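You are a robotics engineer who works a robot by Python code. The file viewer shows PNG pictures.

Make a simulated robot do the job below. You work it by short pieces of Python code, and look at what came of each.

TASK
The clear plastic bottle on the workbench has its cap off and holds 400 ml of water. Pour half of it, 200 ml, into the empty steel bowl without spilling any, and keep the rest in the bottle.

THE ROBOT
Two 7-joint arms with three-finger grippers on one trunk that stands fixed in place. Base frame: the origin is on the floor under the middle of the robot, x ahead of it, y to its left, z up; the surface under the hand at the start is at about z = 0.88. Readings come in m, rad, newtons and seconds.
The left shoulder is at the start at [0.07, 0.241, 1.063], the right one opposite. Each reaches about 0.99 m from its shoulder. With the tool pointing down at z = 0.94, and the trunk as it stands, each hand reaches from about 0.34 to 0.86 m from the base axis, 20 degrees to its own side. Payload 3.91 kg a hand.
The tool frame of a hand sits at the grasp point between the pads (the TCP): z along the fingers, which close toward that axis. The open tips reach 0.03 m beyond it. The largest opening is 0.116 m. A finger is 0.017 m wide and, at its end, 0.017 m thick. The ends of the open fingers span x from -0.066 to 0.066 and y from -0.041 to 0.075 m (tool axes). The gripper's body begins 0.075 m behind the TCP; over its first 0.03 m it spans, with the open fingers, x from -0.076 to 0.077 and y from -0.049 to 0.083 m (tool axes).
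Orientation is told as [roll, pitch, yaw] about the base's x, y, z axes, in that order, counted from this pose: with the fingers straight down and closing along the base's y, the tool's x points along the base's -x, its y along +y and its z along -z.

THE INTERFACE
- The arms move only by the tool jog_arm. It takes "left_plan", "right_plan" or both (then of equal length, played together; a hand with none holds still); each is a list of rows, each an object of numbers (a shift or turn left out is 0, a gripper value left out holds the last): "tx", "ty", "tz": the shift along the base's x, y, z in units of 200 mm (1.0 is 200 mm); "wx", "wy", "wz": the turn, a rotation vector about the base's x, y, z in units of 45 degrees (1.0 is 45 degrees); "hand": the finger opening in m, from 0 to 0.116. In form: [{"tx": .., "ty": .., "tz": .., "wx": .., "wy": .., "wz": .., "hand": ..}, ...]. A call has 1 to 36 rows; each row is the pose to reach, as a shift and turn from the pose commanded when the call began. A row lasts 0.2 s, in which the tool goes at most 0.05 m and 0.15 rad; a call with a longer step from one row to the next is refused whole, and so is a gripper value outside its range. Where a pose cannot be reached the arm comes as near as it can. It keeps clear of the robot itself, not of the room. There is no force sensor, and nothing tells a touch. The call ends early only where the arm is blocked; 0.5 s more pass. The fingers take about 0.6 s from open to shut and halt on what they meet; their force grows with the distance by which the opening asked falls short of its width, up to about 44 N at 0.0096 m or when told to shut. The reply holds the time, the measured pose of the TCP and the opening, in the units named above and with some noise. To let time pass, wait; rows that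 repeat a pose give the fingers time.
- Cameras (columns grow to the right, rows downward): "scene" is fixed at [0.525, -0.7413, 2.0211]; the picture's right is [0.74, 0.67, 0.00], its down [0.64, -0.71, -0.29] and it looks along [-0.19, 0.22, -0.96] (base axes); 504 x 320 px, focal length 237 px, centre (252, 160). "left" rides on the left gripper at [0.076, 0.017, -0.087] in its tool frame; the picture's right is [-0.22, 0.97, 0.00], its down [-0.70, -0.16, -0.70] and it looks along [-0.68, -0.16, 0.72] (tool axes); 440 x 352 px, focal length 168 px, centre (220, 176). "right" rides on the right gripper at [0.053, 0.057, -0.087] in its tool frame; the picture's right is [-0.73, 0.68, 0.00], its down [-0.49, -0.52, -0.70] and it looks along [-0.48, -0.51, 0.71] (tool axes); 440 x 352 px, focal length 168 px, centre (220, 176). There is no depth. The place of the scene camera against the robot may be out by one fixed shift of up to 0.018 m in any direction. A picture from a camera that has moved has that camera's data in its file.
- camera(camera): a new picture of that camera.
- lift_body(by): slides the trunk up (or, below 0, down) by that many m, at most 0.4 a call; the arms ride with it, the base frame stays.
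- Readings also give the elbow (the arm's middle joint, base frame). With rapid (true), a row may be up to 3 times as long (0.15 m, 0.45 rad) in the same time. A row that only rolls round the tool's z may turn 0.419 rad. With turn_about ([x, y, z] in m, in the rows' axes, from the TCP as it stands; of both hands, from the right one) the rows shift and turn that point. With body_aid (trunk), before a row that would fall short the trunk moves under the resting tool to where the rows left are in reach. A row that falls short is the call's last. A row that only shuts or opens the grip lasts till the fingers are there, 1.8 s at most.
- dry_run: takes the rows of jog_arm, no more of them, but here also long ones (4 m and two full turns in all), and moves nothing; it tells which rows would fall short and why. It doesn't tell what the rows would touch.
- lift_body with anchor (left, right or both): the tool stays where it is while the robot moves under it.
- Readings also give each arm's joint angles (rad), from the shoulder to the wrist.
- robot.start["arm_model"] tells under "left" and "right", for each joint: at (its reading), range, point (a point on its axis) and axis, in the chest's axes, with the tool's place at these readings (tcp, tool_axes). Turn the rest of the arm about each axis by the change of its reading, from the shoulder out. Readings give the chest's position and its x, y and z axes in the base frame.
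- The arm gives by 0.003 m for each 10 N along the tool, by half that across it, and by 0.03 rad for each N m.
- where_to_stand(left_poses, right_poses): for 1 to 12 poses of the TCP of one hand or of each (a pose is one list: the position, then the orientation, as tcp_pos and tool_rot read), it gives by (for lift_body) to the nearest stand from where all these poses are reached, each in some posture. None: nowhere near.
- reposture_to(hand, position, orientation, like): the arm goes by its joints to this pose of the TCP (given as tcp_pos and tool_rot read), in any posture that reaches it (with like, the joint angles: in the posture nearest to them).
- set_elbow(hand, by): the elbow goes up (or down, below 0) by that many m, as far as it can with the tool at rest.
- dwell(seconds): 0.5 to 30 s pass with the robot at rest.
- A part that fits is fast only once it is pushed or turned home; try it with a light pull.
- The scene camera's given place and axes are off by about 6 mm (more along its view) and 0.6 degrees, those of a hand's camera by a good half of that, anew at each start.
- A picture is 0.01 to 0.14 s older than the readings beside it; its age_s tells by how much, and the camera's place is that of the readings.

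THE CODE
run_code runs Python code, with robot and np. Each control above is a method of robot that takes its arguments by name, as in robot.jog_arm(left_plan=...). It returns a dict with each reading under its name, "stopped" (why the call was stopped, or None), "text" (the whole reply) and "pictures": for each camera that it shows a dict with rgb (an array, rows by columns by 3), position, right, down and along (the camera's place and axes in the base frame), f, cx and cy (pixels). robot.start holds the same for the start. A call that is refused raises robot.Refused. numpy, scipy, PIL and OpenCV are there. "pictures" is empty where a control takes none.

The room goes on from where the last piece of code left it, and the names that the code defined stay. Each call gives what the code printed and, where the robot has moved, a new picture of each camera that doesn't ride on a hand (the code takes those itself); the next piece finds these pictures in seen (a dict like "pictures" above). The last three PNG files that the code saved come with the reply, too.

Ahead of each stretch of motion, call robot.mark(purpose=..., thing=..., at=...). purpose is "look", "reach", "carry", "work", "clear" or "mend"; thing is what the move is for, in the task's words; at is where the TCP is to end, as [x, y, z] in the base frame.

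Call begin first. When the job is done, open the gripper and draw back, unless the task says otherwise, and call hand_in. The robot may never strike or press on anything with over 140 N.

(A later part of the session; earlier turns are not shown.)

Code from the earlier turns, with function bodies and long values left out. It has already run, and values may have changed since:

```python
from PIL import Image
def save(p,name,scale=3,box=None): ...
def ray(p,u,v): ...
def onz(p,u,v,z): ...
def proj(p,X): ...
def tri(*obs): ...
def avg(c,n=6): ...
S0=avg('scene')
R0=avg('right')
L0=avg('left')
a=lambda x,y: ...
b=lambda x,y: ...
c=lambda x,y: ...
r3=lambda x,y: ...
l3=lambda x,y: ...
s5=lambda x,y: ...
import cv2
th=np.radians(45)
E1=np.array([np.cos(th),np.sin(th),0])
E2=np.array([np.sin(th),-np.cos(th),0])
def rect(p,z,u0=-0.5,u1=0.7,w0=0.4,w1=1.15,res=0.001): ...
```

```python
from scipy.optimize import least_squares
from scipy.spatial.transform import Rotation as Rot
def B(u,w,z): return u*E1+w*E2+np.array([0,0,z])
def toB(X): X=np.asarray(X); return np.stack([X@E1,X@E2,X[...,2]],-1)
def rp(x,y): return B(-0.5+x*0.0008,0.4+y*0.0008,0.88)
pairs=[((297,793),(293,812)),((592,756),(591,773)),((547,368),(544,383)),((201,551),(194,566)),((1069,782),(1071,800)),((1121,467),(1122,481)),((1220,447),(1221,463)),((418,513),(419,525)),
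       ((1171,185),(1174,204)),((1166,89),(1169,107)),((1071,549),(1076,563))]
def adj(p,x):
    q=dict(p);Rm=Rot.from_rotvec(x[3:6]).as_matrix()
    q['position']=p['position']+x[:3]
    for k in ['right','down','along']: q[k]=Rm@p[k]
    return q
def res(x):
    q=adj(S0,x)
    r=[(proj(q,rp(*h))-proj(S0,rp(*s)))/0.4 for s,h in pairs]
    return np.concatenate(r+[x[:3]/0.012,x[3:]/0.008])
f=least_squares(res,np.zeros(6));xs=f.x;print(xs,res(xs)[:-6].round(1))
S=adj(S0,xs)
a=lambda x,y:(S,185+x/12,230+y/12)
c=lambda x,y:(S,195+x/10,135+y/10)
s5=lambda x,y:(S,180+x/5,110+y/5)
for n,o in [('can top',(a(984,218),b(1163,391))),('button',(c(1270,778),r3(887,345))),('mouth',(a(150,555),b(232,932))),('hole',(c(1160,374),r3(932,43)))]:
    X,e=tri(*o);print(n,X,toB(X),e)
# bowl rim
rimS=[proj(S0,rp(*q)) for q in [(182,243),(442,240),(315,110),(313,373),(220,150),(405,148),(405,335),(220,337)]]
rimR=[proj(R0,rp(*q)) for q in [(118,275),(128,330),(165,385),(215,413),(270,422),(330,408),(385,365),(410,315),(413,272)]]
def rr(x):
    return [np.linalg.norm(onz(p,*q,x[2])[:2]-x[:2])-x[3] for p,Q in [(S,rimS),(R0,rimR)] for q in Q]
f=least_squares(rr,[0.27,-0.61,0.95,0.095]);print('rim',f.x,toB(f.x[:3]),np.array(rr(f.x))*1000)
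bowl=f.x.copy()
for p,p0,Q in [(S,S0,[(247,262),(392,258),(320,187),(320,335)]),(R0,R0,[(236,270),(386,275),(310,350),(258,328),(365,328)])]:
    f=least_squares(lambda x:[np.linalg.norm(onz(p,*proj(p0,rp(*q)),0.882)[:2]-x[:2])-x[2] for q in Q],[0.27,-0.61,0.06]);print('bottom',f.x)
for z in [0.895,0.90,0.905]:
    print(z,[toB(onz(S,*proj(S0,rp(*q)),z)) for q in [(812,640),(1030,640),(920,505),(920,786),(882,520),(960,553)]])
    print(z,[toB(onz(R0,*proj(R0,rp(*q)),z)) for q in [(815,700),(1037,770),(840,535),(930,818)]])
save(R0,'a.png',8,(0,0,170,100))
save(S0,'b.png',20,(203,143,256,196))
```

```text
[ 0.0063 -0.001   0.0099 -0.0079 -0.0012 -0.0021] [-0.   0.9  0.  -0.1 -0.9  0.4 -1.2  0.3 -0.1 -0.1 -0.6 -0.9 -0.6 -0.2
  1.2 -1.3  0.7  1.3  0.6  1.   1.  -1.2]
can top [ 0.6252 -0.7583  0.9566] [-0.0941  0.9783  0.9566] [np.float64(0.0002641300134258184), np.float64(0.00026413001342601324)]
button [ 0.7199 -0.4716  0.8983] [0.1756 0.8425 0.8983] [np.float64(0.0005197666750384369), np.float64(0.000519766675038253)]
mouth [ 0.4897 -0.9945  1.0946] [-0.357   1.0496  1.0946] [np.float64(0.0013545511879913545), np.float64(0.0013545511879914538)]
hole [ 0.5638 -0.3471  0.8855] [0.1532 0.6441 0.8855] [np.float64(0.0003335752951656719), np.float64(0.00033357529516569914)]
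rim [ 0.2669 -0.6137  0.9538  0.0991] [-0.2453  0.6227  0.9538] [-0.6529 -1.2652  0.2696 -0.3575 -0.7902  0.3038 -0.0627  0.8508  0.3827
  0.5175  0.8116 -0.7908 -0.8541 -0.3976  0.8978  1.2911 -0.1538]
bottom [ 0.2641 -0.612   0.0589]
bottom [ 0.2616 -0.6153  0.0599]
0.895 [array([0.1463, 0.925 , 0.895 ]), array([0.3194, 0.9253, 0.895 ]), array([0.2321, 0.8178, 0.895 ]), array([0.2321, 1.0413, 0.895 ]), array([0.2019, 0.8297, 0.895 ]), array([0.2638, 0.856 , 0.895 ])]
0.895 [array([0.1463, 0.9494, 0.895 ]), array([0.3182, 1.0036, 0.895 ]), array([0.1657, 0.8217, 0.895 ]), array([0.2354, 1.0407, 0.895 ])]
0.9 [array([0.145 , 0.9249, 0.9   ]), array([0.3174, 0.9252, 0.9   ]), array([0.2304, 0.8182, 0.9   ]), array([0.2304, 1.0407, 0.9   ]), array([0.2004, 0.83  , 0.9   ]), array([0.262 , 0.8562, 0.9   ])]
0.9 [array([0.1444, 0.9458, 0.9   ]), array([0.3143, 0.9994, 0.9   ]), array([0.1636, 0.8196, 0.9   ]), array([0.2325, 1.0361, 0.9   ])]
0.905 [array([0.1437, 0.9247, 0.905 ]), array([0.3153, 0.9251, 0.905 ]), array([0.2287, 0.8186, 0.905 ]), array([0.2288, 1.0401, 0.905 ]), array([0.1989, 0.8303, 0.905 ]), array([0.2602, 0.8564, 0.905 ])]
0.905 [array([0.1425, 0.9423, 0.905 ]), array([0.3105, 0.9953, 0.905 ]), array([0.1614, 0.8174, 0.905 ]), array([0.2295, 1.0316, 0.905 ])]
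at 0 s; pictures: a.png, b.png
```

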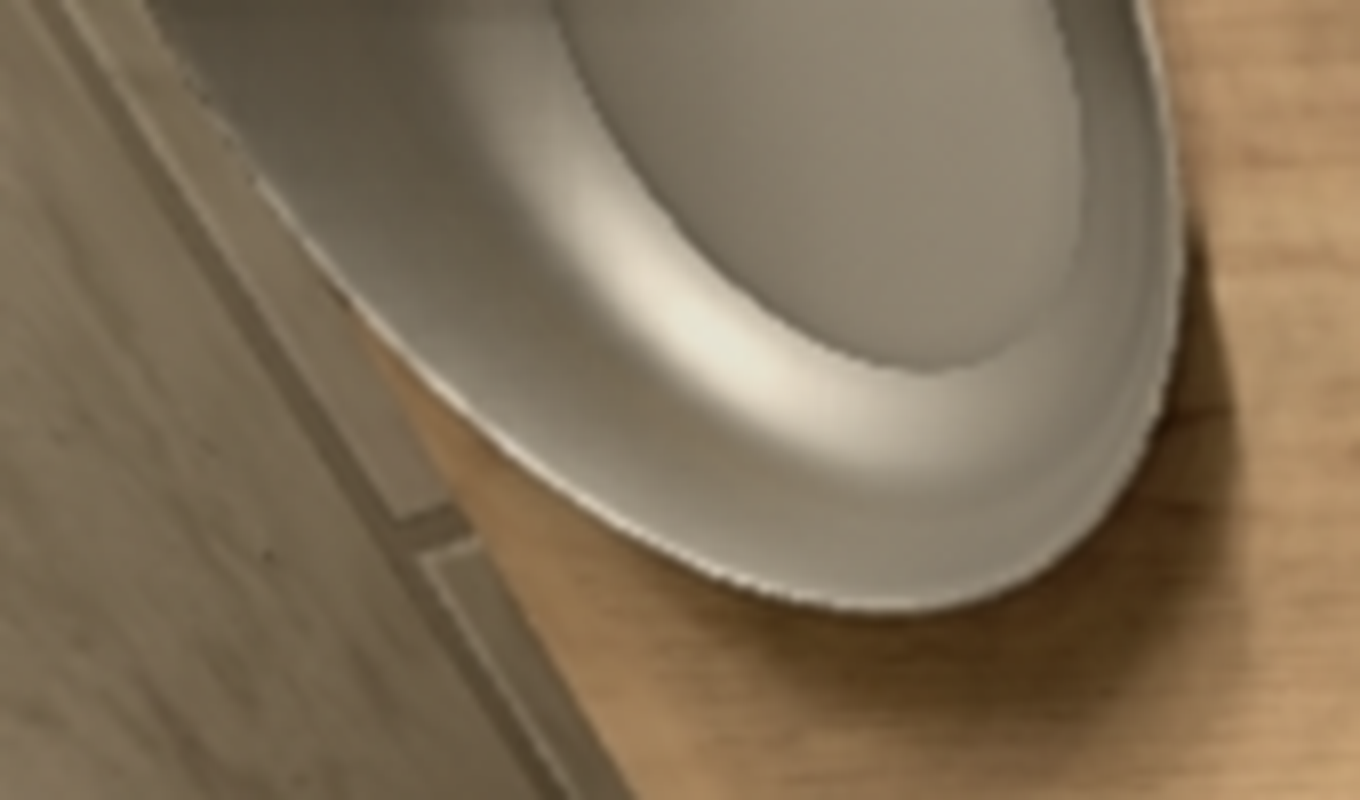

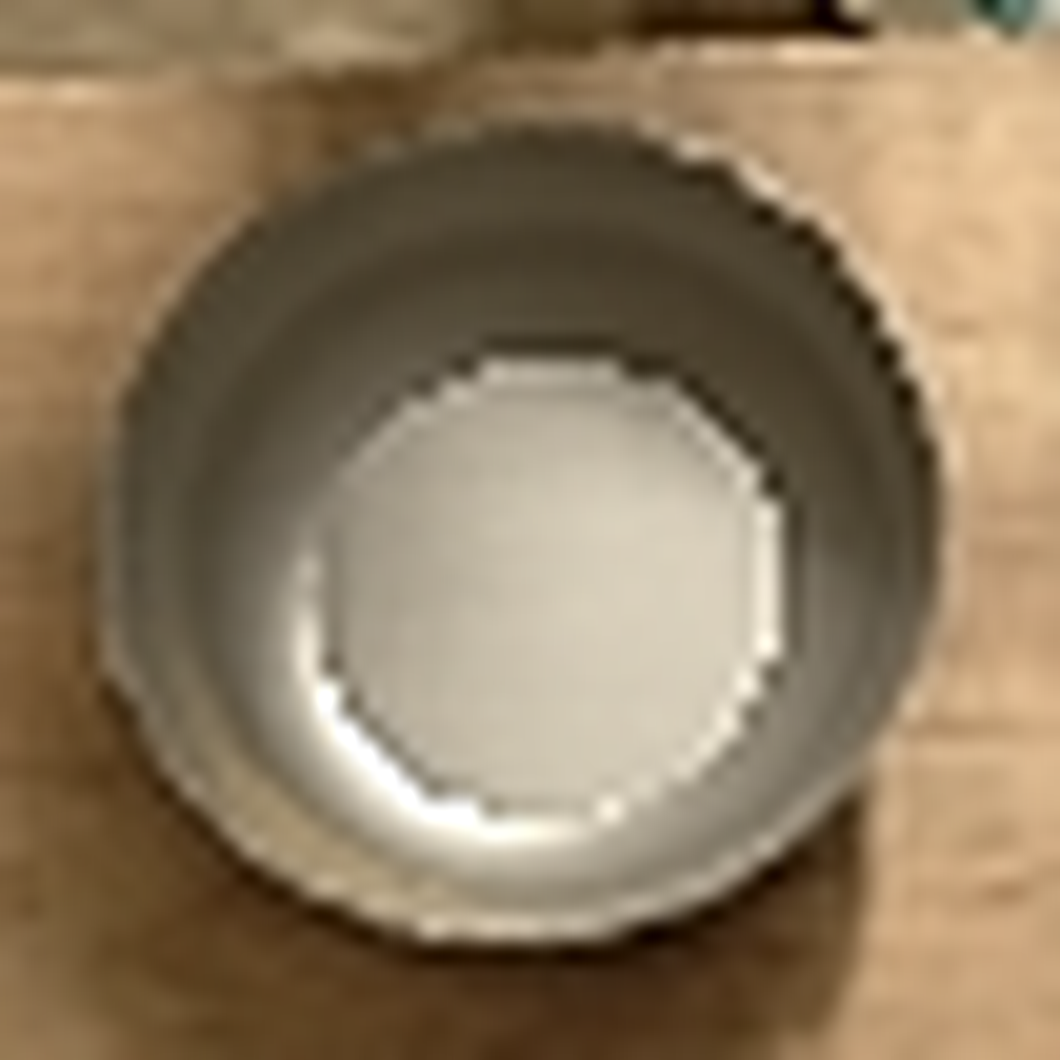

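```python
from scipy.spatial.transform import Slerp
RD=np.diag([-1.,1,-1])
def rpy2R(r): return Rot.from_euler('xyz',r).as_matrix()@RD
def R2rpy(Rm): return Rot.from_matrix(Rm@RD).as_euler('xyz')
def RV(v): return Rot.from_rotvec(v).as_matrix()
Z=np.array([0,0,1.])
def az(d): d=np.radians(d); return np.array([np.cos(d),np.sin(d),0])
cmd={h:(np.array(robot.start[h+'_tcp_pos']),rpy2R(robot.start[h+'_tool_rot'])) for h in ['left','right']}
def rows(h,poses,base=None):
    p0,Rr=base or cmd[h];out=[]
    for q in poses:
        t=(q[0]-p0)/0.2;w=Rot.from_matrix(q[1]@Rr.T).as_rotvec()/(np.pi/4)
        d=dict(tx=t[0],ty=t[1],tz=t[2],wx=w[0],wy=w[1],wz=w[2])
        if len(q)>2 and q[2] is not None: d['hand']=q[2]
        out.append({k:float(v) for k,v in d.items()})
    return out
def rimgrasp(cen,zrim,psi,tilt=20,depth=0.015,r=0.098):
    n=az(psi);t=np.radians(tilt)
    z=-Z*np.cos(t)-n*np.sin(t);y=n*np.cos(t)-Z*np.sin(t);x=np.cross(y,z)
    p=np.array([cen[0],cen[1],zrim])+n*r+z*depth-y*0.003
    return p,np.stack([x,y,z],1)
def side(azi,pitch=0):
    f=az(azi);t=np.radians(pitch)
    z=f*np.cos(t)-Z*np.sin(t);x=Z*np.cos(t)+f*np.sin(t)
    return np.stack([x,np.cross(z,x),z],1)
g0=rimgrasp([0.265,-0.613],0.955,180)
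cS=B(0.232,0.955,0)
g1=rimgrasp(cS,0.955+0.017,180)
up=lambda g,d:(g[0]+Z*d,g[1])
back=lambda g,d:(g[0]-g[1][:,2]*d,g[1])
Rb=side(-50,5)
gb=(B(-0.357,1.049,0.98)-Rb[:,1]*0.014,Rb)
Rp=side(-35,0);Rpp=RV(-Rp[:,2]*np.radians(92))@Rp
gp=(cS+Z*1.03-Rpp[:,0]*0.15,Rpp)
seq=[back(g0,0.08),g0,up(g0,0.1),up(g1,0.08),g1,back(g1,0.08),(back(gb,0.15)[0]+Z*0.06,Rb),gb,up(back(gb,0.1),0.1),(gp[0],Rp),gp]
print(robot.dry_run(right_plan=rows('right',seq))['text'])
```

```text
right hand would fall short: row 1, 2, 3, 4, 11 (row 1: joint 1, 6 at its end (1 is at the shoulder); short by 0.408 m and 1.536 rad; another posture of the arm reaches the last pose; with body_aid the robot looks for a place from which the rows are in reach)
at 0 s; pictures: scene
```

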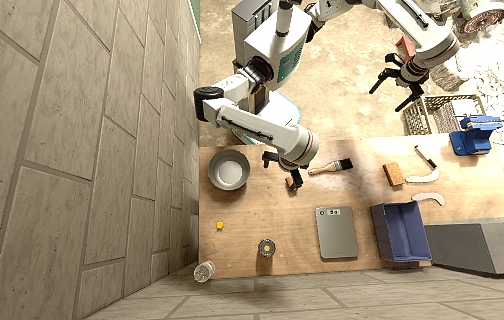

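```python
AM=robot.start['arm_model']
CH=np.array(robot.start['chest position']);CA=np.array(robot.start['chest axes']).T
def rod(a,t):
    K=np.array([[0,-a[2],a[1]],[a[2],0,-a[0]],[-a[1],a[0],0]]);return np.eye(3)+np.sin(t)*K+(1-np.cos(t))*K@K
MD={h:dict(q=np.array(AM[h]['at']),rg=np.array(AM[h]['range']),pt=np.array(AM[h]['point']),ax=np.array(AM[h]['axis'])/np.linalg.norm(AM[h]['axis'],axis=1)[:,None],tcp=np.array(AM[h]['tcp']),R=np.array(AM[h]['tool_axes']).T) for h in AM}
def fk(h,q,lift=0):
    m=MD[h];Rm=CA.copy();t=CH+Z*lift;pts=[];axs=[]
    for i in range(7):
        pts.append(Rm@m['pt'][i]+t);axs.append(Rm@m['ax'][i])
        Ri=rod(m['ax'][i],q[i]-m['q'][i]);t=t+Rm@(m['pt'][i]-Ri@m['pt'][i]);Rm=Rm@Ri
    return Rm@m['tcp']+t,Rm@m['R'],np.array(pts),np.array(axs)
def margin(h,q): return np.minimum(q-MD[h]['rg'][:,0],MD[h]['rg'][:,1]-q)
def ik(h,p,Rm,q,lift=0,it=30,k=0.15):
    q=q.copy();rg=MD[h]['rg']
    for i in range(it):
        pp,RR,pts,axs=fk(h,q,lift)
        e=np.r_[p-pp,0.3*Rot.from_matrix(Rm@RR.T).as_rotvec()]
        J=np.r_[np.cross(axs,pp-pts).T,0.3*axs.T]
        Ji=J.T@np.linalg.inv(J@J.T+1e-4*np.eye(6))
        g=np.exp(-(q-rg[:,0])/0.25)-np.exp(-(rg[:,1]-q)/0.25)
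        dq=Ji@e+(k if i<it-5 else 0)*(np.eye(7)-Ji@J)@g
        dq*=min(1,0.3/np.abs(dq).max());q=np.clip(q+dq,rg[:,0],rg[:,1])
    return q,np.linalg.norm(e)
def interp(a,b,n):
    rv=Rot.from_matrix(b[1]@a[1].T).as_rotvec()
    return [(a[0]+(b[0]-a[0])*s,RV(rv*s)@a[1]) for s in np.linspace(0,1,n+1)[1:]]
def follow(h,q,seq,lift=0,n=6,pr=True):
    cur=fk(h,q,lift)[:2];out=[]
    for i,g in enumerate(seq):
        me=0;mm=9
        for p,Rm in interp(cur,g,n):
            q,e=ik(h,p,Rm,q,lift,it=12);me=max(me,e);mm=min(mm,margin(h,q).min())
        cur=g;out.append((me,mm,q))
        if pr: print(i,'err %.3f marg %.2f'%(me,mm),q.round(2),'elbow',fk(h,q,lift)[2][3].round(2))
    return out
qR=MD['right']['q'];qL=MD['left']['q']
print(fk('right',qR)[0])
for lift in [0,0.1,0.2]:
  for psi in [0,45,90,135,180,-135,-90,-45]:
    g=rimgrasp([0.265,-0.613],0.955,psi)
    o=follow('right',qR,[back(g,0.06),g,up(g,0.1)],lift,pr=False)
    print(lift,psi,[('%.3f %.2f'%(x[0],x[1])) for x in o],o[1][2].round(2))
```

```text
[ 0.4813 -0.519   1.2588]
0 0 ['0.351 0.00', '0.345 0.00', '0.090 0.00'] [ 2.44  0.05 -1.02  1.77  2.86  1.38  3.  ]
0 45 ['0.369 0.00', '0.000 0.02', '0.000 0.04'] [ 2.78 -0.07 -0.8   2.17  2.84  0.9   2.99]
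0 90 ['0.432 0.00', '0.073 0.00', '0.075 0.00'] [ 2.97 -0.15 -0.87  2.51  2.84  0.5   2.32]
0 135 ['0.593 0.00', '0.170 0.00', '0.165 0.00'] [ 2.97 -0.07 -1.23  2.51  2.86  0.51  0.97]
0 180 ['0.545 0.00', '0.186 0.00', '0.181 0.00'] [ 2.97  0.15 -1.45  2.21  2.86  0.94 -0.28]
0 -135 ['0.554 0.00', '0.108 0.00', '0.104 0.00'] [ 2.97  0.42 -1.39  1.85  2.86  1.29 -1.11]
0 -90 ['0.636 0.00', '0.000 0.04', '0.000 0.04'] [ 2.93  0.56 -1.15  1.59  2.8   1.53 -1.71]
0 -45 ['0.327 0.00', '0.354 0.00', '0.148 0.00'] [ 2.09  0.24 -1.41  1.48  2.86  2.02  3.  ]
0.1 0 ['0.330 0.00', '0.163 0.00', '0.153 0.00'] [ 2.34  0.18 -0.9   1.77  2.86  1.18  3.  ]
0.1 45 ['0.543 0.00', '0.061 0.00', '0.049 0.00'] [ 2.59  0.04 -0.74  2.2   2.86  0.61  3.  ]
0.1 90 ['0.566 0.00', '0.047 0.00', '0.039 0.00'] [ 2.81  0.05 -0.82  2.51  2.66  0.1   2.79]
0.1 135 ['0.605 0.00', '0.137 0.00', '0.153 0.00'] [ 2.97  0.25 -1.27  2.51  2.58  0.03  1.58]
0.1 180 ['0.483 0.00', '0.212 0.00', '0.207 0.00'] [ 2.97  0.36 -1.49  2.26  2.86  0.66 -0.18]
0.1 -135 ['0.460 0.00', '0.133 0.00', '0.129 0.00'] [ 2.97  0.61 -1.39  1.88  2.86  1.05 -1.03]
0.1 -90 ['1.008 0.00', '0.786 0.00', '0.892 0.00'] [-0.24 -0.4   2.57  2.51 -2.22  2.68 -3.  ]
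0.1 -45 ['0.358 0.00', '0.224 0.00', '0.214 0.00'] [ 2.07  0.36 -1.2   1.45  2.86  1.8   3.  ]
0.2 0 ['0.286 0.00', '0.213 0.00', '0.205 0.00'] [ 2.19  0.31 -0.77  1.71  2.86  1.01  3.  ]
0.2 45 ['0.454 0.00', '0.000 0.02', '0.000 0.03'] [ 2.58  2.1   0.54  2.16 -0.25  2.77  2.92]
0.2 90 ['0.629 0.00', '0.040 0.00', '0.030 0.00'] [ 2.41  0.15 -0.73  2.5   2.86 -0.28  2.94]
0.2 135 ['0.552 0.00', '0.080 0.00', '0.063 0.00'] [ 2.47  0.41 -1.09  2.51  2.44 -0.76  2.41]
0.2 180 ['0.406 0.00', '0.244 0.00', '0.238 0.00'] [ 2.97  0.58 -1.56  2.25  2.86  0.41 -0.09]
0.2 -135 ['0.383 0.00', '0.155 0.00', '0.152 0.00'] [ 2.97  0.82 -1.41  1.85  2.86  0.85 -0.99]
0.2 -90 ['0.966 0.00', '0.884 0.00', '0.877 0.00'] [-1.15 -0.4   2.57  2.51 -1.83  2.84 -3.  ]
0.2 -45 ['0.349 0.00', '0.279 0.00', '0.272 0.00'] [ 2.    0.52 -0.98  1.36  2.86  1.61  3.  ]
at 0 s; pictures: none, as the robot has not moved
```

```python
def wrap(a): return (a+np.pi)%(2*np.pi)-np.pi
def sub1(k,p,q):
    p=p-k*(k@p);q=q-k*(k@q);return np.arctan2(k@np.cross(p,q),p@q)
def sub2(k1,k2,p,q):
    # R(k1,a)R(k2,b)p=q
    c=k1@k2;al=(c*(k2@p)-k1@q)/(c*c-1);be=(c*(k1@q)-k2@p)/(c*c-1);n=np.cross(k1,k2)
    g2=(p@p-al*al-be*be-2*al*be*c)/(n@n)
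    if g2<0: return []
    out=[]
    for s in (1,-1):
        z=al*k1+be*k2+s*np.sqrt(g2)*n;out.append((sub1(k1,z,q),sub1(k2,p,z)))
    return out
def sph(k1,k2,k3,Rm):
    out=[]
    for a_,b_ in sub2(k1,k2,k3,Rm@k3):
        R3=(rod(k1,a_)@rod(k2,b_)).T@Rm;v=np.cross(k3,k2)
        out.append(np.array([a_,b_,sub1(k3,v,R3@v)]))
    return out
def iks(h,p,Rm,lift=0,sw=np.radians(np.arange(-180,180,5))):
    m=MD[h];Sh=m['pt'][1];El=m['pt'][3];W=m['pt'][5];A=m['ax']
    pc=CA.T@(p-CH-Z*lift);Rt=CA.T@Rm@m['R'].T
    Wn=pc+Rt@(W-m['tcp']);d=np.linalg.norm(Wn-Sh)
    q4=np.linspace(m['rg'][3,0],m['rg'][3,1],60)
    if 'dd' not in m: m['dd']=np.array([np.linalg.norm(El+rod(A[3],x-m['q'][3])@(W-El)-Sh) for x in q4])
    if d>m['dd'].max() or d<m['dd'].min(): return []
    x4=np.interp(-d,-m['dd'],q4);R4=rod(A[3],x4-m['q'][3]);v=El+R4@(W-El)-Sh;v/=np.linalg.norm(v)
    e=(El-Sh)-v*(v@(El-Sh));e/=np.linalg.norm(e);F0=np.stack([v,e,np.cross(v,e)],1)
    n=(Wn-Sh)/d;upv=Z-n*n[2];upv/=np.linalg.norm(upv);out=[]
    for s in sw:
        en=rod(n,s)@upv;Rs=np.stack([n,en,np.cross(n,en)],1)@F0.T
        for q123 in sph(A[0],A[1],A[2],Rs):
            for q567 in sph(A[4],A[5],A[6],(Rs@R4).T@Rt):
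                q=np.r_[q123,0,q567]+m['q'];q[3]=x4
                mid=m['rg'].mean(1);q=mid+wrap(q-mid)
                if margin(h,q).min()>-0.01: out.append((np.degrees(s),q))
    return out
def show(h,g,lift=0,sign=None):
    o=iks(h,g[0],g[1],lift)
    for sg in ([1,-1] if sign is None else [sign]):
        oo=[x for x in o if np.sign(x[1][5])==sg and x[1][1]<1.57]
        if not oo: print('   q6',sg,'none');continue
        best=max(oo,key=lambda x:margin(h,x[1]).min())
        print('   q6',sg,'sw',int(min(x[0] for x in oo)),int(max(x[0] for x in oo)),len(oo),'best',int(best[0]),best[1].round(2),'m %.2f'%margin(h,best[1]).min())
show('right',cmd['right'])
for lift in [0,0.15]:
  for psi in [0,45,70,135,180,-135]:
    print(lift,psi);show('right',rimgrasp([0.265,-0.613],0.955,psi),lift,1)
  for psi in [100,120,135,160,180]:
    print(lift,'dest',psi);show('right',rimgrasp(cS,0.972,psi),lift,1)
  for n,g in [('bottle',gb),('prepour',(gp[0],Rp)),('pour',gp)]:
    print(lift,n);show('right',g,lift)
```

```text
q6 1 sw -35 80 9 best -20 [ 2.82 -0.03 -0.86  1.27  2.71  2.07  1.65] m 0.15
   q6 -1 sw -80 80 18 best -35 [ 2.69 -0.12 -1.08  1.27  1.21 -2.15 -0.19] m 0.28
0 0
   q6 1 sw -115 14 19 best -5 [ 2.75  0.28 -0.78  1.79  2.58  1.33 -2.67] m 0.22
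0 45
   q6 1 sw -135 0 11 best -130 [ 1.07 -0.2  -2.24  2.17 -2.7   2.62  0.98] m 0.16
0 70
   q6 1 sw -135 -14 8 best -130 [ 1.02 -0.25 -2.26  2.38 -2.58  2.57  0.52] m 0.13
0 135
   q6 1 none
0 180
   q6 1 sw -95 135 22 best -85 [ 1.74  0.29 -1.81  2.26 -2.57  2.44 -1.91] m 0.25
0 -135
   q6 1 sw -85 125 15 best -59 [ 2.14  0.38 -1.65  1.87 -2.66  2.01 -2.09] m 0.20
0 dest 100
   q6 1 sw -145 145 53 best -5 [ 1.95  0.11 -0.14  0.46  2.4   1.65  2.36] m 0.43
0 dest 120
   q6 1 sw -145 140 52 best 95 [1.69 0.67 1.65 0.96 0.54 2.04 2.18] m 0.82
0 dest 135
   q6 1 sw -145 135 52 best 90 [1.76 0.81 1.52 1.13 0.74 1.88 2.07] m 0.94
0 dest 160
   q6 1 sw -145 130 51 best 90 [1.8  0.97 1.48 1.24 0.94 1.71 1.68] m 1.09
0 dest 180
   q6 1 sw -150 130 52 best 90 [1.82 1.02 1.45 1.18 1.12 1.63 1.24] m 1.12
0 bottle
   q6 1 sw -180 175 57 best -70 [ 1.72  0.47 -1.3   1.31 -0.36  1.01 -2.14] m 0.86
   q6 -1 sw -180 160 30 best -155 [ 0.72  0.56 -2.02  1.31 -2.59 -0.88  2.67] m 0.27
0 prepour
   q6 1 sw -160 105 51 best 80 [ 1.95  1.31  1.05  1.65 -0.33  1.09  1.48] m 0.87
   q6 -1 sw -90 75 34 best -14 [ 2.35  0.15 -0.52  1.65 -2.71 -0.96  0.39] m 0.16
0 pour
   q6 1 sw -160 105 51 best 80 [ 1.95  1.31  1.05  1.65 -0.33  1.09 -0.13] m 0.87
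   q6 -1 sw -90 75 34 best -14 [ 2.35  0.15 -0.52  1.65 -2.71 -0.96 -1.21] m 0.16
0.15 0
   q6 1 sw -135 105 31 best 5 [ 2.61  0.57 -0.62  1.81  2.43  1.03 -2.31] m 0.36
0.15 45
   q6 1 sw -145 105 28 best -5 [ 2.62  0.29 -0.62  2.19  2.41  0.56 -2.63] m 0.32
0.15 70
   q6 1 sw -150 110 23 best -50 [ 2.18 -0.29 -0.92  2.4  -1.89  0.6   1.49] m 0.11
0.15 135
   q6 1 none
0.15 180
   q6 1 sw -105 145 28 best -100 [ 1.34  0.28 -1.42  2.28 -2.15  2.53 -1.96] m 0.23
0.15 -135
   q6 1 sw -105 135 26 best -75 [ 1.73  0.47 -1.4   1.89 -2.3   2.01 -2.22] m 0.57
0.15 dest 100
   q6 1 sw -145 140 52 best 110 [1.4  0.41 1.96 0.56 0.24 1.93 2.45] m 0.53
0.15 dest 120
   q6 1 sw -145 135 52 best 100 [1.39 0.69 1.81 1.   0.46 1.84 2.34] m 0.66
0.15 dest 135
   q6 1 sw -150 130 53 best 95 [1.42 0.83 1.72 1.17 0.63 1.7  2.2 ] m 0.80
0.15 dest 160
   q6 1 sw -150 125 53 best 80 [1.67 0.98 1.31 1.28 1.07 1.35 1.89] m 1.11
0.15 dest 180
   q6 1 sw -155 125 53 best 75 [1.76 1.02 1.16 1.22 1.36 1.21 1.42] m 1.18
0.15 bottle
   q6 1 sw -180 175 52 best -90 [ 1.27  0.48 -1.25  1.15  0.06  0.96 -2.12] m 0.88
   q6 -1 sw -180 175 38 best -160 [ 0.53  0.49 -1.95  1.15 -2.34 -0.59  2.33] m 0.52
0.15 prepour
   q6 1 sw -165 105 51 best 55 [ 1.97  1.09  0.56  1.54 -0.54  1.22  1.99] m 0.97
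   q6 -1 sw -145 29 36 best -40 [ 1.89 -0.01 -0.7   1.54 -2.48 -1.1   0.77] m 0.38
0.15 pour
   q6 1 sw -165 105 53 best 55 [ 1.97  1.09  0.56  1.54 -0.54  1.22  0.39] m 0.97
   q6 -1 sw -145 29 36 best -40 [ 1.89 -0.01 -0.7   1.54 -2.48 -1.1  -0.84] m 0.38
at 0 s; pictures: none, as the robot has not moved
```

```python
def rimg(cen,zrim,psi,flip=False,tau=0,tilt=20,depth=0.015,r=0.098):
    n=az(psi);t=np.radians(tilt)
    z=-Z*np.cos(t)-n*np.sin(t);y=n*np.cos(t)-Z*np.sin(t)
    if flip: y=-y
    z=rod(y,np.radians(tau))@z;x=np.cross(y,z)
    p=np.array([cen[0],cen[1],zrim])+n*r+z*depth-y*0.003
    return p,np.stack([x,y,z],1)
def dry(seq,h='right',**k):
    t=robot.dry_run(**{h+'_plan':rows(h,seq)},**k)['text'];return t.split('\n')[0][:230]
c0=[0.265,-0.613]
for flip in [False,True]:
  for psi,psi1 in [(0,120),(20,120),(45,135),(-30,120),(-90,180),(-135,180),(-160,180)]:
    g=rimg(c0,0.955,psi,flip);g1=rimg(cS,0.972,psi1,flip)
    print(flip,psi,dry([back(g,0.08),g,up(g,0.08),up(g1,0.06),g1]))
```

```text
False 0 right hand would fall short: row 1, 2, 3, 4 (row 1: joint 1, 6 at its end (1 is at the shoulder); short by 0.239 m and 1.396 rad; another posture of the arm reaches the last pose; with body_aid the robot looks for a place from whi
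False 20 right hand would fall short: row 1, 2, 3, 4 (row 1: joint 1, 6 at its end (1 is at the shoulder); short by 0.234 m and 1.1 rad; another posture of the arm reaches the last pose; with body_aid the robot looks for a place from which
False 45 right hand would fall short: row 1, 2, 3, 4 (row 1: joint 1, 6 at its end (1 is at the shoulder); short by 0.246 m and 0.768 rad; another posture of the arm reaches the last pose; with body_aid the robot looks for a place from whi
False -30 right hand would fall short: row 1, 2, 3, 4 (row 1: joint 1, 6 at its end (1 is at the shoulder); short by 0.271 m and 1.885 rad; another posture of the arm reaches the last pose; with body_aid the robot looks for a place from whi
False -90 right hand would fall short: row 1, 2, 3, 4 (row 1: joint 1, 6 at its end (1 is at the shoulder); short by 0.367 m and 3.002 rad; another posture of the arm reaches the last pose; with body_aid the robot looks for a place from whi
False -135 right hand would fall short: row 1, 2, 3, 4 (row 1: joint 1, 6 at its end (1 is at the shoulder); short by 0.405 m and 2.269 rad; another posture of the arm reaches the last pose; with body_aid the robot looks for a place from whi
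False -160 right hand would fall short: row 1, 2, 3, 4 (row 1: joint 1, 6 at its end (1 is at the shoulder); short by 0.412 m and 1.885 rad; another posture of the arm reaches the last pose; with body_aid the robot looks for a place from whi
True 0 right hand would fall short: row 1, 2, 3, 4, 5 (row 1: joint 1, 6 at its end (1 is at the shoulder); short by 0.232 m and 1.344 rad; another posture of the arm reaches the last pose; with body_aid the robot looks for a place from 
True 20 right hand would fall short: row 1, 2, 3, 4, 5 (row 1: joint 1, 6 at its end (1 is at the shoulder); short by 0.226 m and 1.658 rad; another posture of the arm reaches the last pose; with body_aid the robot looks for a place from 
True 45 right hand would fall short: row 1, 2, 3, 4, 5 (row 1: joint 1, 6 at its end (1 is at the shoulder); short by 0.246 m and 2.129 rad; another posture of the arm reaches the last pose; with body_aid the robot looks for a place from 
True -30 right hand would fall short: row 1, 2, 3, 4, 5 (row 1: joint 1, 6 at its end (1 is at the shoulder); short by 0.268 m and 0.96 rad; another posture of the arm reaches the last pose; with body_aid the robot looks for a place from w
True -90 right hand would fall short: row 1, 2, 3, 4, 5 (row 1: joint 1, 6 at its end (1 is at the shoulder); short by 0.366 m and 0.314 rad; another posture of the arm reaches the last pose; with body_aid the robot looks for a place from 
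True -135 right hand would fall short: row 1, 2, 3, 4, 5 (row 1: joint 1, 6 at its end (1 is at the shoulder); short by 0.412 m and 0.838 rad; another posture of the arm reaches the last pose; with body_aid the robot looks for a place from 
True -160 right hand would fall short: row 1, 2, 3, 4, 5 (row 1: joint 1, 6 at its end (1 is at the shoulder); short by 0.418 m and 1.222 rad; another posture of the arm reaches the last pose; with body_aid the robot looks for a place from
at 0 s; pictures: scene
```

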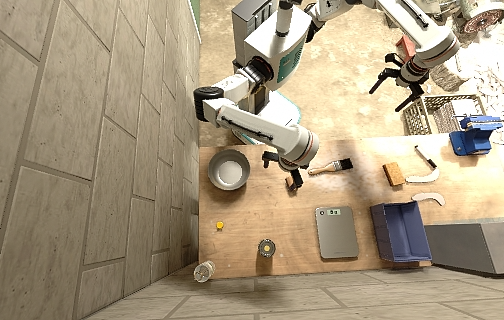

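```python
def dp(h,q0,seq,lift=0,step=0.03,ang=0.12,cur=None,lifts=None):
    cur=cur or fk(h,q0,0)[:2];Q=np.array([q0]);val=np.array([9.]);hist=[];k=0;marks=[]
    for gi,g in enumerate(seq):
        n=int(max(np.linalg.norm(g[0]-cur[0])/step,Rot.from_matrix(g[1]@cur[1].T).magnitude()/ang,lift/step if gi==0 else 0))+1
        for j,(p,Rm) in enumerate(interp(cur,g,n)):
            lf=lift*((j+1)/n if gi==0 else 1)
            o=iks(h,p,Rm,lf,sw=np.radians(np.arange(-30,150,5)))
            if not o: return 'none at seg %d %d/%d'%(gi,j,n)
            N=np.array([x[1] for x in o]);ok=np.abs(N[:,None]-Q[None]).max(2)<0.45
            mg=np.array([margin(h,x).min() for x in N]) if k>5 else np.full(len(N),9.)
            v=np.where(ok,np.minimum(val[None],mg[:,None]),-9).max(1)
            keep=v>-9
            if not keep.any(): return 'broken at seg %d %d/%d'%(gi,j,n)
            Q=N[keep];val=v[keep];k+=1
        i=val.argmax();marks.append('%.2f'%val[i]);cur=g
    return marks,Q[i].round(2)
import time
t0=time.time()
for lift in [0,0.2]:
  for flip,psi,psi1 in [(False,20,120),(False,45,135),(False,70,135),(False,180,180),(False,-135,180),(True,45,135),(True,0,120),(True,180,180)]:
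    g=rimg(c0,0.955,psi,flip);g1=rimg(cS,0.972,psi1,flip)
    pre=(np.array([0.49,-0.53,1.10]),RD)
    print(lift,flip,psi,dp('right',qR,[pre,back(g,0.06),g,up(g,0.06),up(g1,0.05),g1],lift))
print(time.time()-t0)
```

```text
0 False 20 broken at seg 1 3/11
0 False 45 broken at seg 1 2/8
0 False 70 broken at seg 1 1/8
0 False 180 broken at seg 1 1/14
0 False -135 broken at seg 1 2/20
0 True 45 broken at seg 1 7/20
0 True 0 broken at seg 1 4/14
0 True 180 broken at seg 1 1/14
0.2 False 20 broken at seg 1 0/11
0.2 False 45 broken at seg 1 7/8
0.2 False 70 broken at seg 4 5/17
0.2 False 180 broken at seg 1 11/14
0.2 False -135 (['0.02', '0.02', '0.02', '0.02', '0.02', '0.02'], array([2.1 , 0.52, 0.01, 1.19, 2.8 , 0.63, 1.05]))
0.2 True 45 broken at seg 1 0/20
0.2 True 0 broken at seg 1 0/14
0.2 True 180 broken at seg 1 9/14
17.83745574951172
at 0 s; pictures: none, as the robot has not moved
```

```python
def lst(h,g,lift,sw=np.arange(-30,150,15),sign=1):
    for s,q in iks(h,g[0],g[1],lift,sw=np.radians(sw)):
        if sign is None or np.sign(q[5])==sign: print('    ',int(round(s)),q.round(2),'m %.2f'%margin(h,q).min(),fk(h,q,lift)[2][3].round(2))
print('start');lst('right',cmd['right'],0,np.arange(30,100,5))
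for lift in [0,0.22]:
  for flip,psi in [(False,45),(True,45),(False,180),(False,-135)]:
    print(lift,flip,psi);lst('right',rimg(c0,0.955,psi,flip),lift)
```

```text
start
     80 [2.95 0.93 0.59 1.27 0.93 2.76 2.03] m 0.01 [ 0.14 -0.53  1.29]
     80 [-0.19  2.22 -2.55  1.27  0.93  2.76  2.03] m 0.02 [ 0.14 -0.53  1.29]
0 False 45
     0 [ 2.97  0.14 -0.67  2.17  2.41  0.98 -2.97] m -0.00 [ 0.16 -0.31  1.42]
     75 [ 0.69  2.    2.5   2.17  0.95  2.22 -2.84] m 0.07 [ 0.   -0.59  1.19]
0 True 45
     -15 [ 2.81 -0.04 -0.76  2.17  2.77  0.9  -0.08] m 0.09 [ 0.21 -0.25  1.41]
     0 [ 2.96  0.14 -0.66  2.17  2.41  0.98  0.19] m 0.01 [ 0.16 -0.31  1.42]
     75 [0.67 1.99 2.52 2.17 0.95 2.22 0.32] m 0.05 [ 0.01 -0.59  1.18]
     90 [1.19 1.82 2.13 2.17 0.5  2.66 0.02] m 0.20 [ 0.02 -0.61  1.1 ]
0 False 180
     -30 [ 2.64  0.15 -1.63  2.26 -2.48  1.29 -1.08] m 0.25 [ 0.24 -0.33  1.38]
     -15 [ 2.88  0.15 -1.56  2.26 -2.62  1.07 -0.84] m 0.08 [ 0.16 -0.33  1.41]
     120 [-1.13  0.57 -1.37  2.26  0.85  2.27  0.44] m 0.02 [-0.2  -0.47  0.94]
     120 [2.01 2.57 1.77 2.26 0.85 2.27 0.44] m -0.01 [-0.2  -0.47  0.94]
     135 [-0.85  0.61 -1.43  2.26  0.33  2.78  0.05] m 0.09 [-0.15 -0.48  0.88]
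     135 [2.29 2.53 1.71 2.26 0.33 2.78 0.05] m 0.03 [-0.15 -0.48  0.88]
0 False -135
     -30 [ 2.61  0.37 -1.52  1.87 -2.8   1.55 -1.65] m 0.06 [ 0.24 -0.41  1.35]
     45 [ 0.64  2.57  1.85  1.87  2.27  1.34 -0.51] m -0.01 [-0.1  -0.47  1.31]
     60 [ 0.89  2.51  1.86  1.87  1.99  1.49 -0.39] m 0.05 [-0.14 -0.48  1.25]
     75 [ 1.15  2.45  1.85  1.87  1.71  1.68 -0.32] m 0.11 [-0.17 -0.5   1.18]
     90 [ 1.43  2.4   1.81  1.87  1.43  1.92 -0.32] m 0.17 [-0.18 -0.52  1.11]
     105 [ 1.72  2.35  1.76  1.87  1.11  2.21 -0.4 ] m 0.22 [-0.16 -0.53  1.03]
     120 [-1.11  0.82 -1.46  1.87  0.7   2.58 -0.62] m 0.04 [-0.13 -0.53  0.97]
     120 [ 2.03  2.32  1.68  1.87  0.7   2.58 -0.62] m 0.25 [-0.13 -0.53  0.97]
0.22 False 45
     -30 [ 2.22  0.07 -0.69  2.14 -2.71  0.37  2.79] m 0.15 [ 0.38 -0.29  1.49]
     -15 [ 2.36  0.26 -0.6   2.14  2.73  0.34 -2.74] m 0.13 [ 0.34 -0.35  1.52]
     0 [ 2.49  0.46 -0.53  2.14  2.07  0.5  -2.27] m 0.37 [ 0.29 -0.42  1.53]
     15 [ 2.63  0.66 -0.48  2.14  1.7   0.74 -2.13] m 0.34 [ 0.24 -0.48  1.52]
     30 [ 2.77  0.87 -0.47  2.14  1.44  1.   -2.13] m 0.19 [ 0.18 -0.53  1.49]
     45 [ 2.97  1.08 -0.51  2.14  1.2   1.27 -2.2 ] m -0.00 [ 0.13 -0.57  1.44]
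     60 [ 0.18  1.87  2.42  2.14  0.97  1.55 -2.32] m 0.15 [ 0.08 -0.6   1.38]
     75 [ 1.09  1.75  1.65  2.14  0.72  1.84 -2.49] m 0.37 [ 0.04 -0.61  1.3 ]
     90 [-1.05  1.29 -2.36  2.14  0.41  2.15 -2.73] m 0.10 [ 0.01 -0.6   1.22]
     90 [ 2.09  1.85  0.78  2.14  0.41  2.15 -2.73] m 0.27 [ 0.01 -0.6   1.22]
0.22 True 45
     -30 [ 2.21  0.06 -0.68  2.14 -2.71  0.37 -0.33] m 0.15 [ 0.38 -0.28  1.48]
     -15 [ 2.35  0.25 -0.58  2.14  2.73  0.35  0.42] m 0.13 [ 0.34 -0.35  1.51]
     0 [ 2.48  0.45 -0.51  2.14  2.08  0.5   0.88] m 0.38 [ 0.29 -0.42  1.52]
     15 [ 2.61  0.66 -0.46  2.14  1.7   0.74  1.02] m 0.36 [ 0.24 -0.48  1.51]
     30 [ 2.75  0.87 -0.44  2.14  1.44  1.    1.02] m 0.21 [ 0.18 -0.53  1.48]
     45 [ 2.94  1.08 -0.48  2.14  1.21  1.27  0.95] m 0.03 [ 0.13 -0.57  1.44]
     60 [0.13 1.86 2.47 2.14 0.97 1.55 0.83] m 0.10 [ 0.08 -0.6   1.37]
     75 [1.06 1.74 1.67 2.14 0.72 1.84 0.66] m 0.38 [ 0.05 -0.61  1.3 ]
     90 [-1.01  1.31 -2.4   2.14  0.42  2.15  0.42] m 0.14 [ 0.02 -0.6   1.22]
     90 [2.13 1.84 0.74 2.14 0.42 2.15 0.42] m 0.38 [ 0.02 -0.6   1.22]
     105 [2.51 2.03 0.5  2.14 0.01 2.5  0.08] m 0.37 [ 0.01 -0.58  1.15]
0.22 False 180
     -30 [ 2.45  0.65 -1.28  2.23 -1.82  0.97 -1.5 ] m 0.29 [ 0.25 -0.49  1.49]
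     -30 [-0.69  2.49  1.86  2.23 -1.82  0.97 -1.5 ] m 0.07 [ 0.25 -0.49  1.49]
     -15 [ 2.75  0.71 -1.36  2.23 -1.88  0.7  -1.4 ] m 0.21 [ 0.18 -0.51  1.52]
     -15 [-0.39  2.43  1.78  2.23 -1.88  0.7  -1.4 ] m 0.13 [ 0.18 -0.51  1.52]
     0 [-0.07  2.4   1.67  2.23 -2.05  0.44 -1.21] m 0.17 [ 0.09 -0.52  1.53]
     15 [ 0.26  2.39  1.55  2.23 -2.61  0.22 -0.64] m 0.18 [ 0.01 -0.52  1.52]
     30 [0.58 2.4  1.43 2.23 2.35 0.25 0.56] m 0.16 [-0.07 -0.51  1.49]
     45 [0.9  2.45 1.33 2.23 1.77 0.47 0.91] m 0.12 [-0.14 -0.5   1.44]
     60 [1.19 2.51 1.26 2.23 1.49 0.74 0.94] m 0.05 [-0.19 -0.48  1.38]
     120 [-0.94  0.29 -1.91  2.23  0.61  1.86  0.41] m 0.21 [-0.2  -0.38  1.07]
     135 [-0.71  0.21 -1.87  2.23  0.31  2.17  0.15] m 0.29 [-0.15 -0.35  1.01]
0.22 False -135
     -30 [ 2.37  0.73 -1.22  1.84 -2.39  1.14 -1.73] m 0.47 [ 0.26 -0.51  1.46]
     -30 [-0.77  2.41  1.93  1.84 -2.39  1.14 -1.73] m 0.16 [ 0.26 -0.51  1.46]
     -15 [ 2.65  0.8  -1.26  1.84 -2.59  0.94 -1.51] m 0.27 [ 0.19 -0.53  1.49]
     -15 [-0.49  2.34  1.88  1.84 -2.59  0.94 -1.51] m 0.23 [ 0.19 -0.53  1.49]
     30 [ 0.49  2.22  1.58  1.84  2.55  0.78 -0.58] m 0.32 [-0.02 -0.56  1.46]
     45 [ 0.84  2.23  1.46  1.84  2.15  0.91 -0.36] m 0.33 [-0.08 -0.55  1.42]
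     60 [ 1.17  2.27  1.35  1.84  1.82  1.1  -0.25] m 0.30 [-0.13 -0.55  1.36]
     75 [ 1.48  2.32  1.27  1.84  1.53  1.33 -0.22] m 0.24 [-0.16 -0.53  1.29]
     90 [ 1.77  2.39  1.22  1.84  1.25  1.58 -0.26] m 0.17 [-0.17 -0.52  1.22]
     105 [-1.11  0.67 -1.94  1.84  0.96  1.85 -0.37] m 0.04 [-0.17 -0.5   1.15]
     105 [ 2.03  2.47  1.2   1.84  0.96  1.85 -0.37] m 0.10 [-0.17 -0.5   1.15]
     120 [-0.86  0.6  -1.93  1.84  0.64  2.15 -0.55] m 0.29 [-0.14 -0.47  1.09]
     120 [ 2.28  2.54  1.21  1.84  0.64  2.15 -0.55] m 0.02 [-0.14 -0.47  1.09]
     135 [-0.62  0.52 -1.91  1.84  0.23  2.49 -0.84] m 0.37 [-0.1  -0.45  1.03]
at 0 s; pictures: none, as the robot has not moved
```

```python
def roll(g,deg): return (g[0],g[1]@rod(Z,np.radians(deg)))
def yaw_of(Rm): return np.degrees(np.arctan2(Rm[1,1],Rm[0,1]))
cur0=fk('right',qR)[:2]
for lift in [0.15,0.22]:
  for psi,psi1 in [(20,135),(45,135),(45,160)]:
   for flip,rl in [(True,0),(False,120),(False,-120)]:
    g=roll(rimg(c0,0.955,psi,flip),rl);g1=roll(rimg(cS,0.972,psi1,flip),rl)
    if not 120<yaw_of(g[1])%360<250: continue
    seq=[cur0,back(g,0.07),g,up(g,0.06),up(g1,0.05),g1,back(g1,0.07),(back(gb,0.15)[0]+Z*0.06,Rb),gb,up(back(gb,0.1),0.1),(gp[0],Rp),gp]
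    print(lift,psi,psi1,flip,rl,int(yaw_of(g[1])%360),dp('right',qR,seq,lift,step=0.025,ang=0.1))
```

```text
0.15 20 135 True 0 200 broken at seg 1 10/20
0.15 20 135 False -120 138 broken at seg 1 5/12
0.15 45 135 True 0 225 broken at seg 1 7/24
0.15 45 135 False -120 163 broken at seg 1 5/14
0.15 45 160 True 0 225 broken at seg 1 7/24
0.15 45 160 False -120 163 broken at seg 1 5/14
0.22 20 135 True 0 200 broken at seg 1 6/20
0.22 20 135 False -120 138 broken at seg 1 3/12
0.22 45 135 True 0 225 broken at seg 1 6/24
0.22 45 135 False -120 163 (['0.19', '0.19', '0.19', '0.19', '0.02', '0.02', '0.02', '0.02', '0.02', '0.02', '0.02', '0.02'], array([ 1.81,  0.13, -0.52,  1.43,  0.03,  1.21,  1.51]))
0.22 45 160 True 0 225 broken at seg 1 6/24
0.22 45 160 False -120 163 (['0.19', '0.19', '0.19', '0.19', '0.19', '0.19', '0.19', '0.19', '0.19', '0.19', '0.19', '0.19'], array([ 1.81,  0.13, -0.52,  1.43,  0.03,  1.21,  1.51]))
at 0 s; pictures: none, as the robot has not moved
```

```python
G0=roll(rimg(c0,0.955,45,False),-120)
robot.mark(purpose='reach',thing='empty steel bowl',at=[float(x) for x in G0[0]])
r=robot.lift_body(by=0.22,anchor='both');print(r['text'])
last=r
```

```text
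clock: 3.9
left_tcp_pos: [0.5912, -0.0299, 1.2471]
left_tool_rot: [0.001, 0.001, 0.002]
left_opening: 0.1162
left_joint angles: [2.634, -0.134, 0.527, 1.442, 0.25, -1.415, 0.986]
left_elbow: [0.2726, 0.1787, 1.5875]
right_tcp_pos: [0.4843, -0.5223, 1.2549]
right_tool_rot: [0.001, 0.001, 0.0]
right_opening: 0.1162
right_joint angles: [2.761, 1.408, 0.757, 1.761, 0.86, 2.442, 2.519]
right_elbow: [0.1225, -0.5993, 1.3503]
trunk travel left (down, up): [-0.82, 0.02]
chest position: [0.0042, -0.0028, 1.2821]
chest axes: [[1.0, 0.0, -0.0034], [0.0, 1.0, 0.0025], [0.0034, -0.0025, 1.0]]
at 4 s; pictures: scene
```

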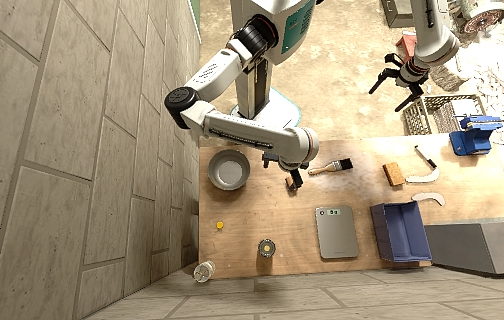

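```python
LIFT=0.219
for psi,psi1 in [(45,135),(45,160),(25,150),(60,160)]:
  for flip,rl in [(True,0),(False,-120)]:
    g=roll(rimg(c0,0.955,psi,flip),rl);g1=roll(rimg(cS,0.972,psi1,flip),rl)
    seq=[back(g,0.08),g,up(g,0.06),up(g1,0.05),g1,back(g1,0.07),(back(gb,0.15)[0]+Z*0.06,Rb),gb,up(back(gb,0.1),0.1),(gp[0],Rp),gp]
    print(psi,psi1,flip,dry(seq))
```

```text
45 135 True right hand would fall short: row 4, 5, 6, 7, 11 (row 4: joint 3, 7 at its end (1 is at the shoulder); short by 0.198 m and 2.094 rad; another posture of the arm reaches the last pose; with body_aid the robot looks for a place from
45 135 False right hand would fall short: row 11 (row 11: joint 3, 7 at its end (1 is at the shoulder); short by 0.002 m and 2.147 rad; another posture of the arm reaches the last pose; with body_aid the robot looks for a place from which the 
45 160 True right hand would fall short: row 4, 5, 6, 7, 8, 9, 10, 11 (row 4: joint 5, 7 at its end (1 is at the shoulder); short by 0.132 m and 1.344 rad; another posture of the arm reaches the last pose; with body_aid the robot looks for a 
45 160 False right hand would fall short: row 4, 5, 6, 7, 11 (row 4: joint 7 at its end (1 is at the shoulder); short by 0.275 m and 2.74 rad; another posture of the arm reaches the last pose; with body_aid the robot looks for a place from whi
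25 150 True right hand would fall short: row 4, 5, 6, 7, 8, 9, 10, 11 (row 4: joint 5, 7 at its end (1 is at the shoulder); short by 0.153 m and 1.501 rad; another posture of the arm reaches the last pose; with body_aid the robot looks for a 
25 150 False right hand would fall short: row 4, 5, 6, 7, 11 (row 4: joint 7 at its end (1 is at the shoulder); short by 0.295 m and 2.827 rad; another posture of the arm reaches the last pose; with body_aid the robot looks for a place from wh
60 160 True right hand would fall short: row 4, 5, 6, 7, 8, 9, 10, 11 (row 4: joint 5, 7 at its end (1 is at the shoulder); short by 0.131 m and 1.361 rad; another posture of the arm reaches the last pose; with body_aid the robot looks for a 
60 160 False right hand would fall short: row 4, 5, 6, 7, 11 (row 4: joint 7 at its end (1 is at the shoulder); short by 0.273 m and 2.775 rad; another posture of the arm reaches the last pose; with body_aid the robot looks for a place from wh
at 4 s; pictures: scene
```

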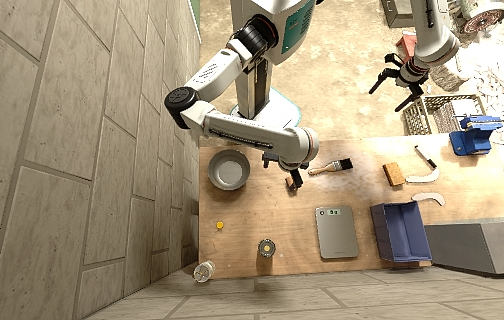

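```python
def rows(h,poses,base=None):
    p0,Rr=base or cmd[h];out=[];pw=np.zeros(3)
    for q in poses:
        t=(q[0]-p0)/0.2;w=Rot.from_matrix(q[1]@Rr.T).as_rotvec();n=np.linalg.norm(w)
        if n>1e-6:
            w2=w*(n-2*np.pi)/n
            if np.linalg.norm(w2-pw)<np.linalg.norm(w-pw): w=w2
        pw=w;w=w/(np.pi/4)
        d=dict(tx=t[0],ty=t[1],tz=t[2],wx=w[0],wy=w[1],wz=w[2])
        if len(q)>2 and q[2] is not None: d['hand']=q[2]
        out.append({k:float(v) for k,v in d.items()})
    return out
def dense(seq,h='right',ang=0.4):
    cur=cmd[h];out=[];idx=[]
    for g in seq:
        n=int(Rot.from_matrix(g[1]@cur[1].T).magnitude()/ang)+1
        out+=interp(cur,g,n);cur=g;idx.append(len(out))
    return out,idx
for psi,psi1 in [(45,125),(45,135),(45,160),(25,130),(60,140)]:
  for flip,rl in [(True,0),(False,-120)]:
    g=roll(rimg(c0,0.955,psi,flip),rl);g1=roll(rimg(cS,0.972,psi1,flip),rl)
    seq=[back(g,0.08),g,up(g,0.06),up(g1,0.05),g1,back(g1,0.07),(back(gb,0.15)[0]+Z*0.06,Rb),gb,up(back(gb,0.1),0.1),(gp[0],Rp),gp]
    d,idx=dense(seq)
    print(psi,psi1,flip,idx,dry(d))
```

```text
45 125 True [6, 7, 8, 12, 13, 14, 19, 20, 21, 22, 27] every row is in reach
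45 125 False [4, 5, 6, 10, 11, 12, 16, 17, 18, 19, 24] every row is in reach
45 135 True [6, 7, 8, 12, 13, 14, 19, 20, 21, 22, 27] every row is in reach
45 135 False [4, 5, 6, 10, 11, 12, 16, 17, 18, 19, 24] every row is in reach
45 160 True [6, 7, 8, 14, 15, 16, 22, 23, 24, 25, 30] every row is in reach
45 160 False [4, 5, 6, 12, 13, 14, 18, 19, 20, 21, 26] every row is in reach
25 130 True [6, 7, 8, 13, 14, 15, 20, 21, 22, 23, 28] every row is in reach
25 130 False [3, 4, 5, 10, 11, 12, 16, 17, 18, 19, 24] every row is in reach
60 140 True [7, 8, 9, 13, 14, 15, 20, 21, 22, 23, 28] every row is in reach
60 140 False [5, 6, 7, 11, 12, 13, 17, 18, 19, 20, 25] every row is in reach
at 4 s; pictures: scene
```

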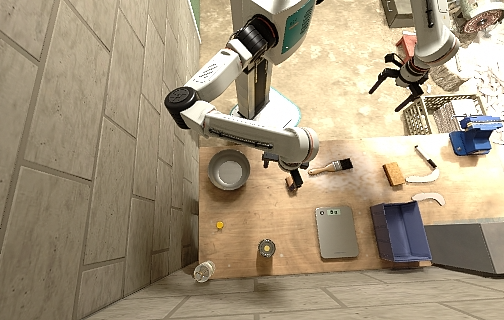

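```python
def smoothpath(h,wps,v=0.04,w=0.12,blend=0.06,ramp=3,start=None,hand=None):
    cur=start or cmd[h];pts=[cur]+[(g[0],g[1]) for g in wps]
    Pp=[cur[0]];Qq=[Rot.from_matrix(cur[1]).as_quat()]
    for a_,b_ in zip(pts[:-1],pts[1:]):
        L=max(np.linalg.norm(b_[0]-a_[0]),Rot.from_matrix(b_[1]@a_[1].T).magnitude()*v/w)
        for p,Rm in interp(a_,b_,max(2,int(L/0.002))):
            q=Rot.from_matrix(Rm).as_quat();Pp.append(p);Qq.append(q if q@Qq[-1]>0 else -q)
    A=np.c_[np.array(Pp),np.array(Qq)];k=int(blend/0.002/2)
    if k>0 and len(wps)>1:
        k=min(k,len(A)-2)
        Ap=np.r_[2*A[0]-A[k:0:-1],A,2*A[-1]-A[-2:-k-2:-1]];ker=np.hanning(2*k+3)[1:-1];ker/=ker.sum()
        A=np.stack([np.convolve(Ap[:,i],ker,'valid') for i in range(7)],1)
    Rr=Rot.from_quat(A[:,3:])
    ds=np.maximum(np.linalg.norm(np.diff(A[:,:3],axis=0),axis=1)/v,(Rr[1:]*Rr[:-1].inv()).magnitude()/w)+1e-9
    s=np.r_[0,np.cumsum(ds)];n=2
    while True:
        i=np.arange(n)+0.5;sp=np.sin(np.clip(np.minimum(i,n-i)/ramp,0,1)*np.pi/2)**1.3
        if sp.sum()>=s[-1]: break
        n+=1
    ss=np.clip(np.cumsum(sp)/sp.sum()*s[-1],0,s[-1]);sl=Slerp(s,Rr)
    out=[(np.array([np.interp(x,s,A[:,i]) for i in range(3)]),sl(x).as_matrix(),hand) for x in ss]
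    out[-1]=(pts[-1][0],pts[-1][1],hand)
    return out
def meas(r,h): return np.array(r[h+'_tcp_pos']),rpy2R(r[h+'_tool_rot'])
def go(right=None,left=None,quiet=False):
    global last
    n=max(len(x) for x in (right,left) if x);kw={}
    for h,pl in (('right',right),('left',left)):
        if pl: kw[h+'_plan']=rows(h,list(pl)+[pl[-1]]*(n-len(pl)))
    r=robot.jog_arm(**kw);last=r
    for h,pl in (('right',right),('left',left)):
        if pl:
            cmd[h]=(pl[-1][0],pl[-1][1]);m=meas(r,h)
            if not quiet: print(h,n,'rows t',r['clock'],'pos',m[0],'err mm',(m[0]-cmd[h][0])*1000,'rot deg',np.degrees(Rot.from_matrix(m[1]@cmd[h][1].T).as_rotvec()).round(2),'open',r[h+'_opening'],'q',r[h+'_joint angles'],'elbow',r[h+'_elbow'],'chest z',r['chest position'][2])
    if r['stopped']: print('STOPPED',r['stopped'],r['text'])
    return r
pl=smoothpath('right',[back(G0,0.085)],hand=0.06)
print(len(pl),dry(pl))
go(right=pl)
R1=avg('right',4);save(R1,'a.png',3)
```

```text
14 every row is in reach
right 14 rows t 7.5 pos [ 0.3494 -0.5271  1.0233] err mm [0.1678 1.6678 1.4955] rot deg [ 0.04 -0.01 -0.08] open 0.0602 q [2.311, 1.827, 0.796, 2.196, 0.243, 2.557, 1.211] elbow [0.0334, -0.6053, 1.2195] chest z 1.284
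at 8 s; pictures: scene, a.png
```

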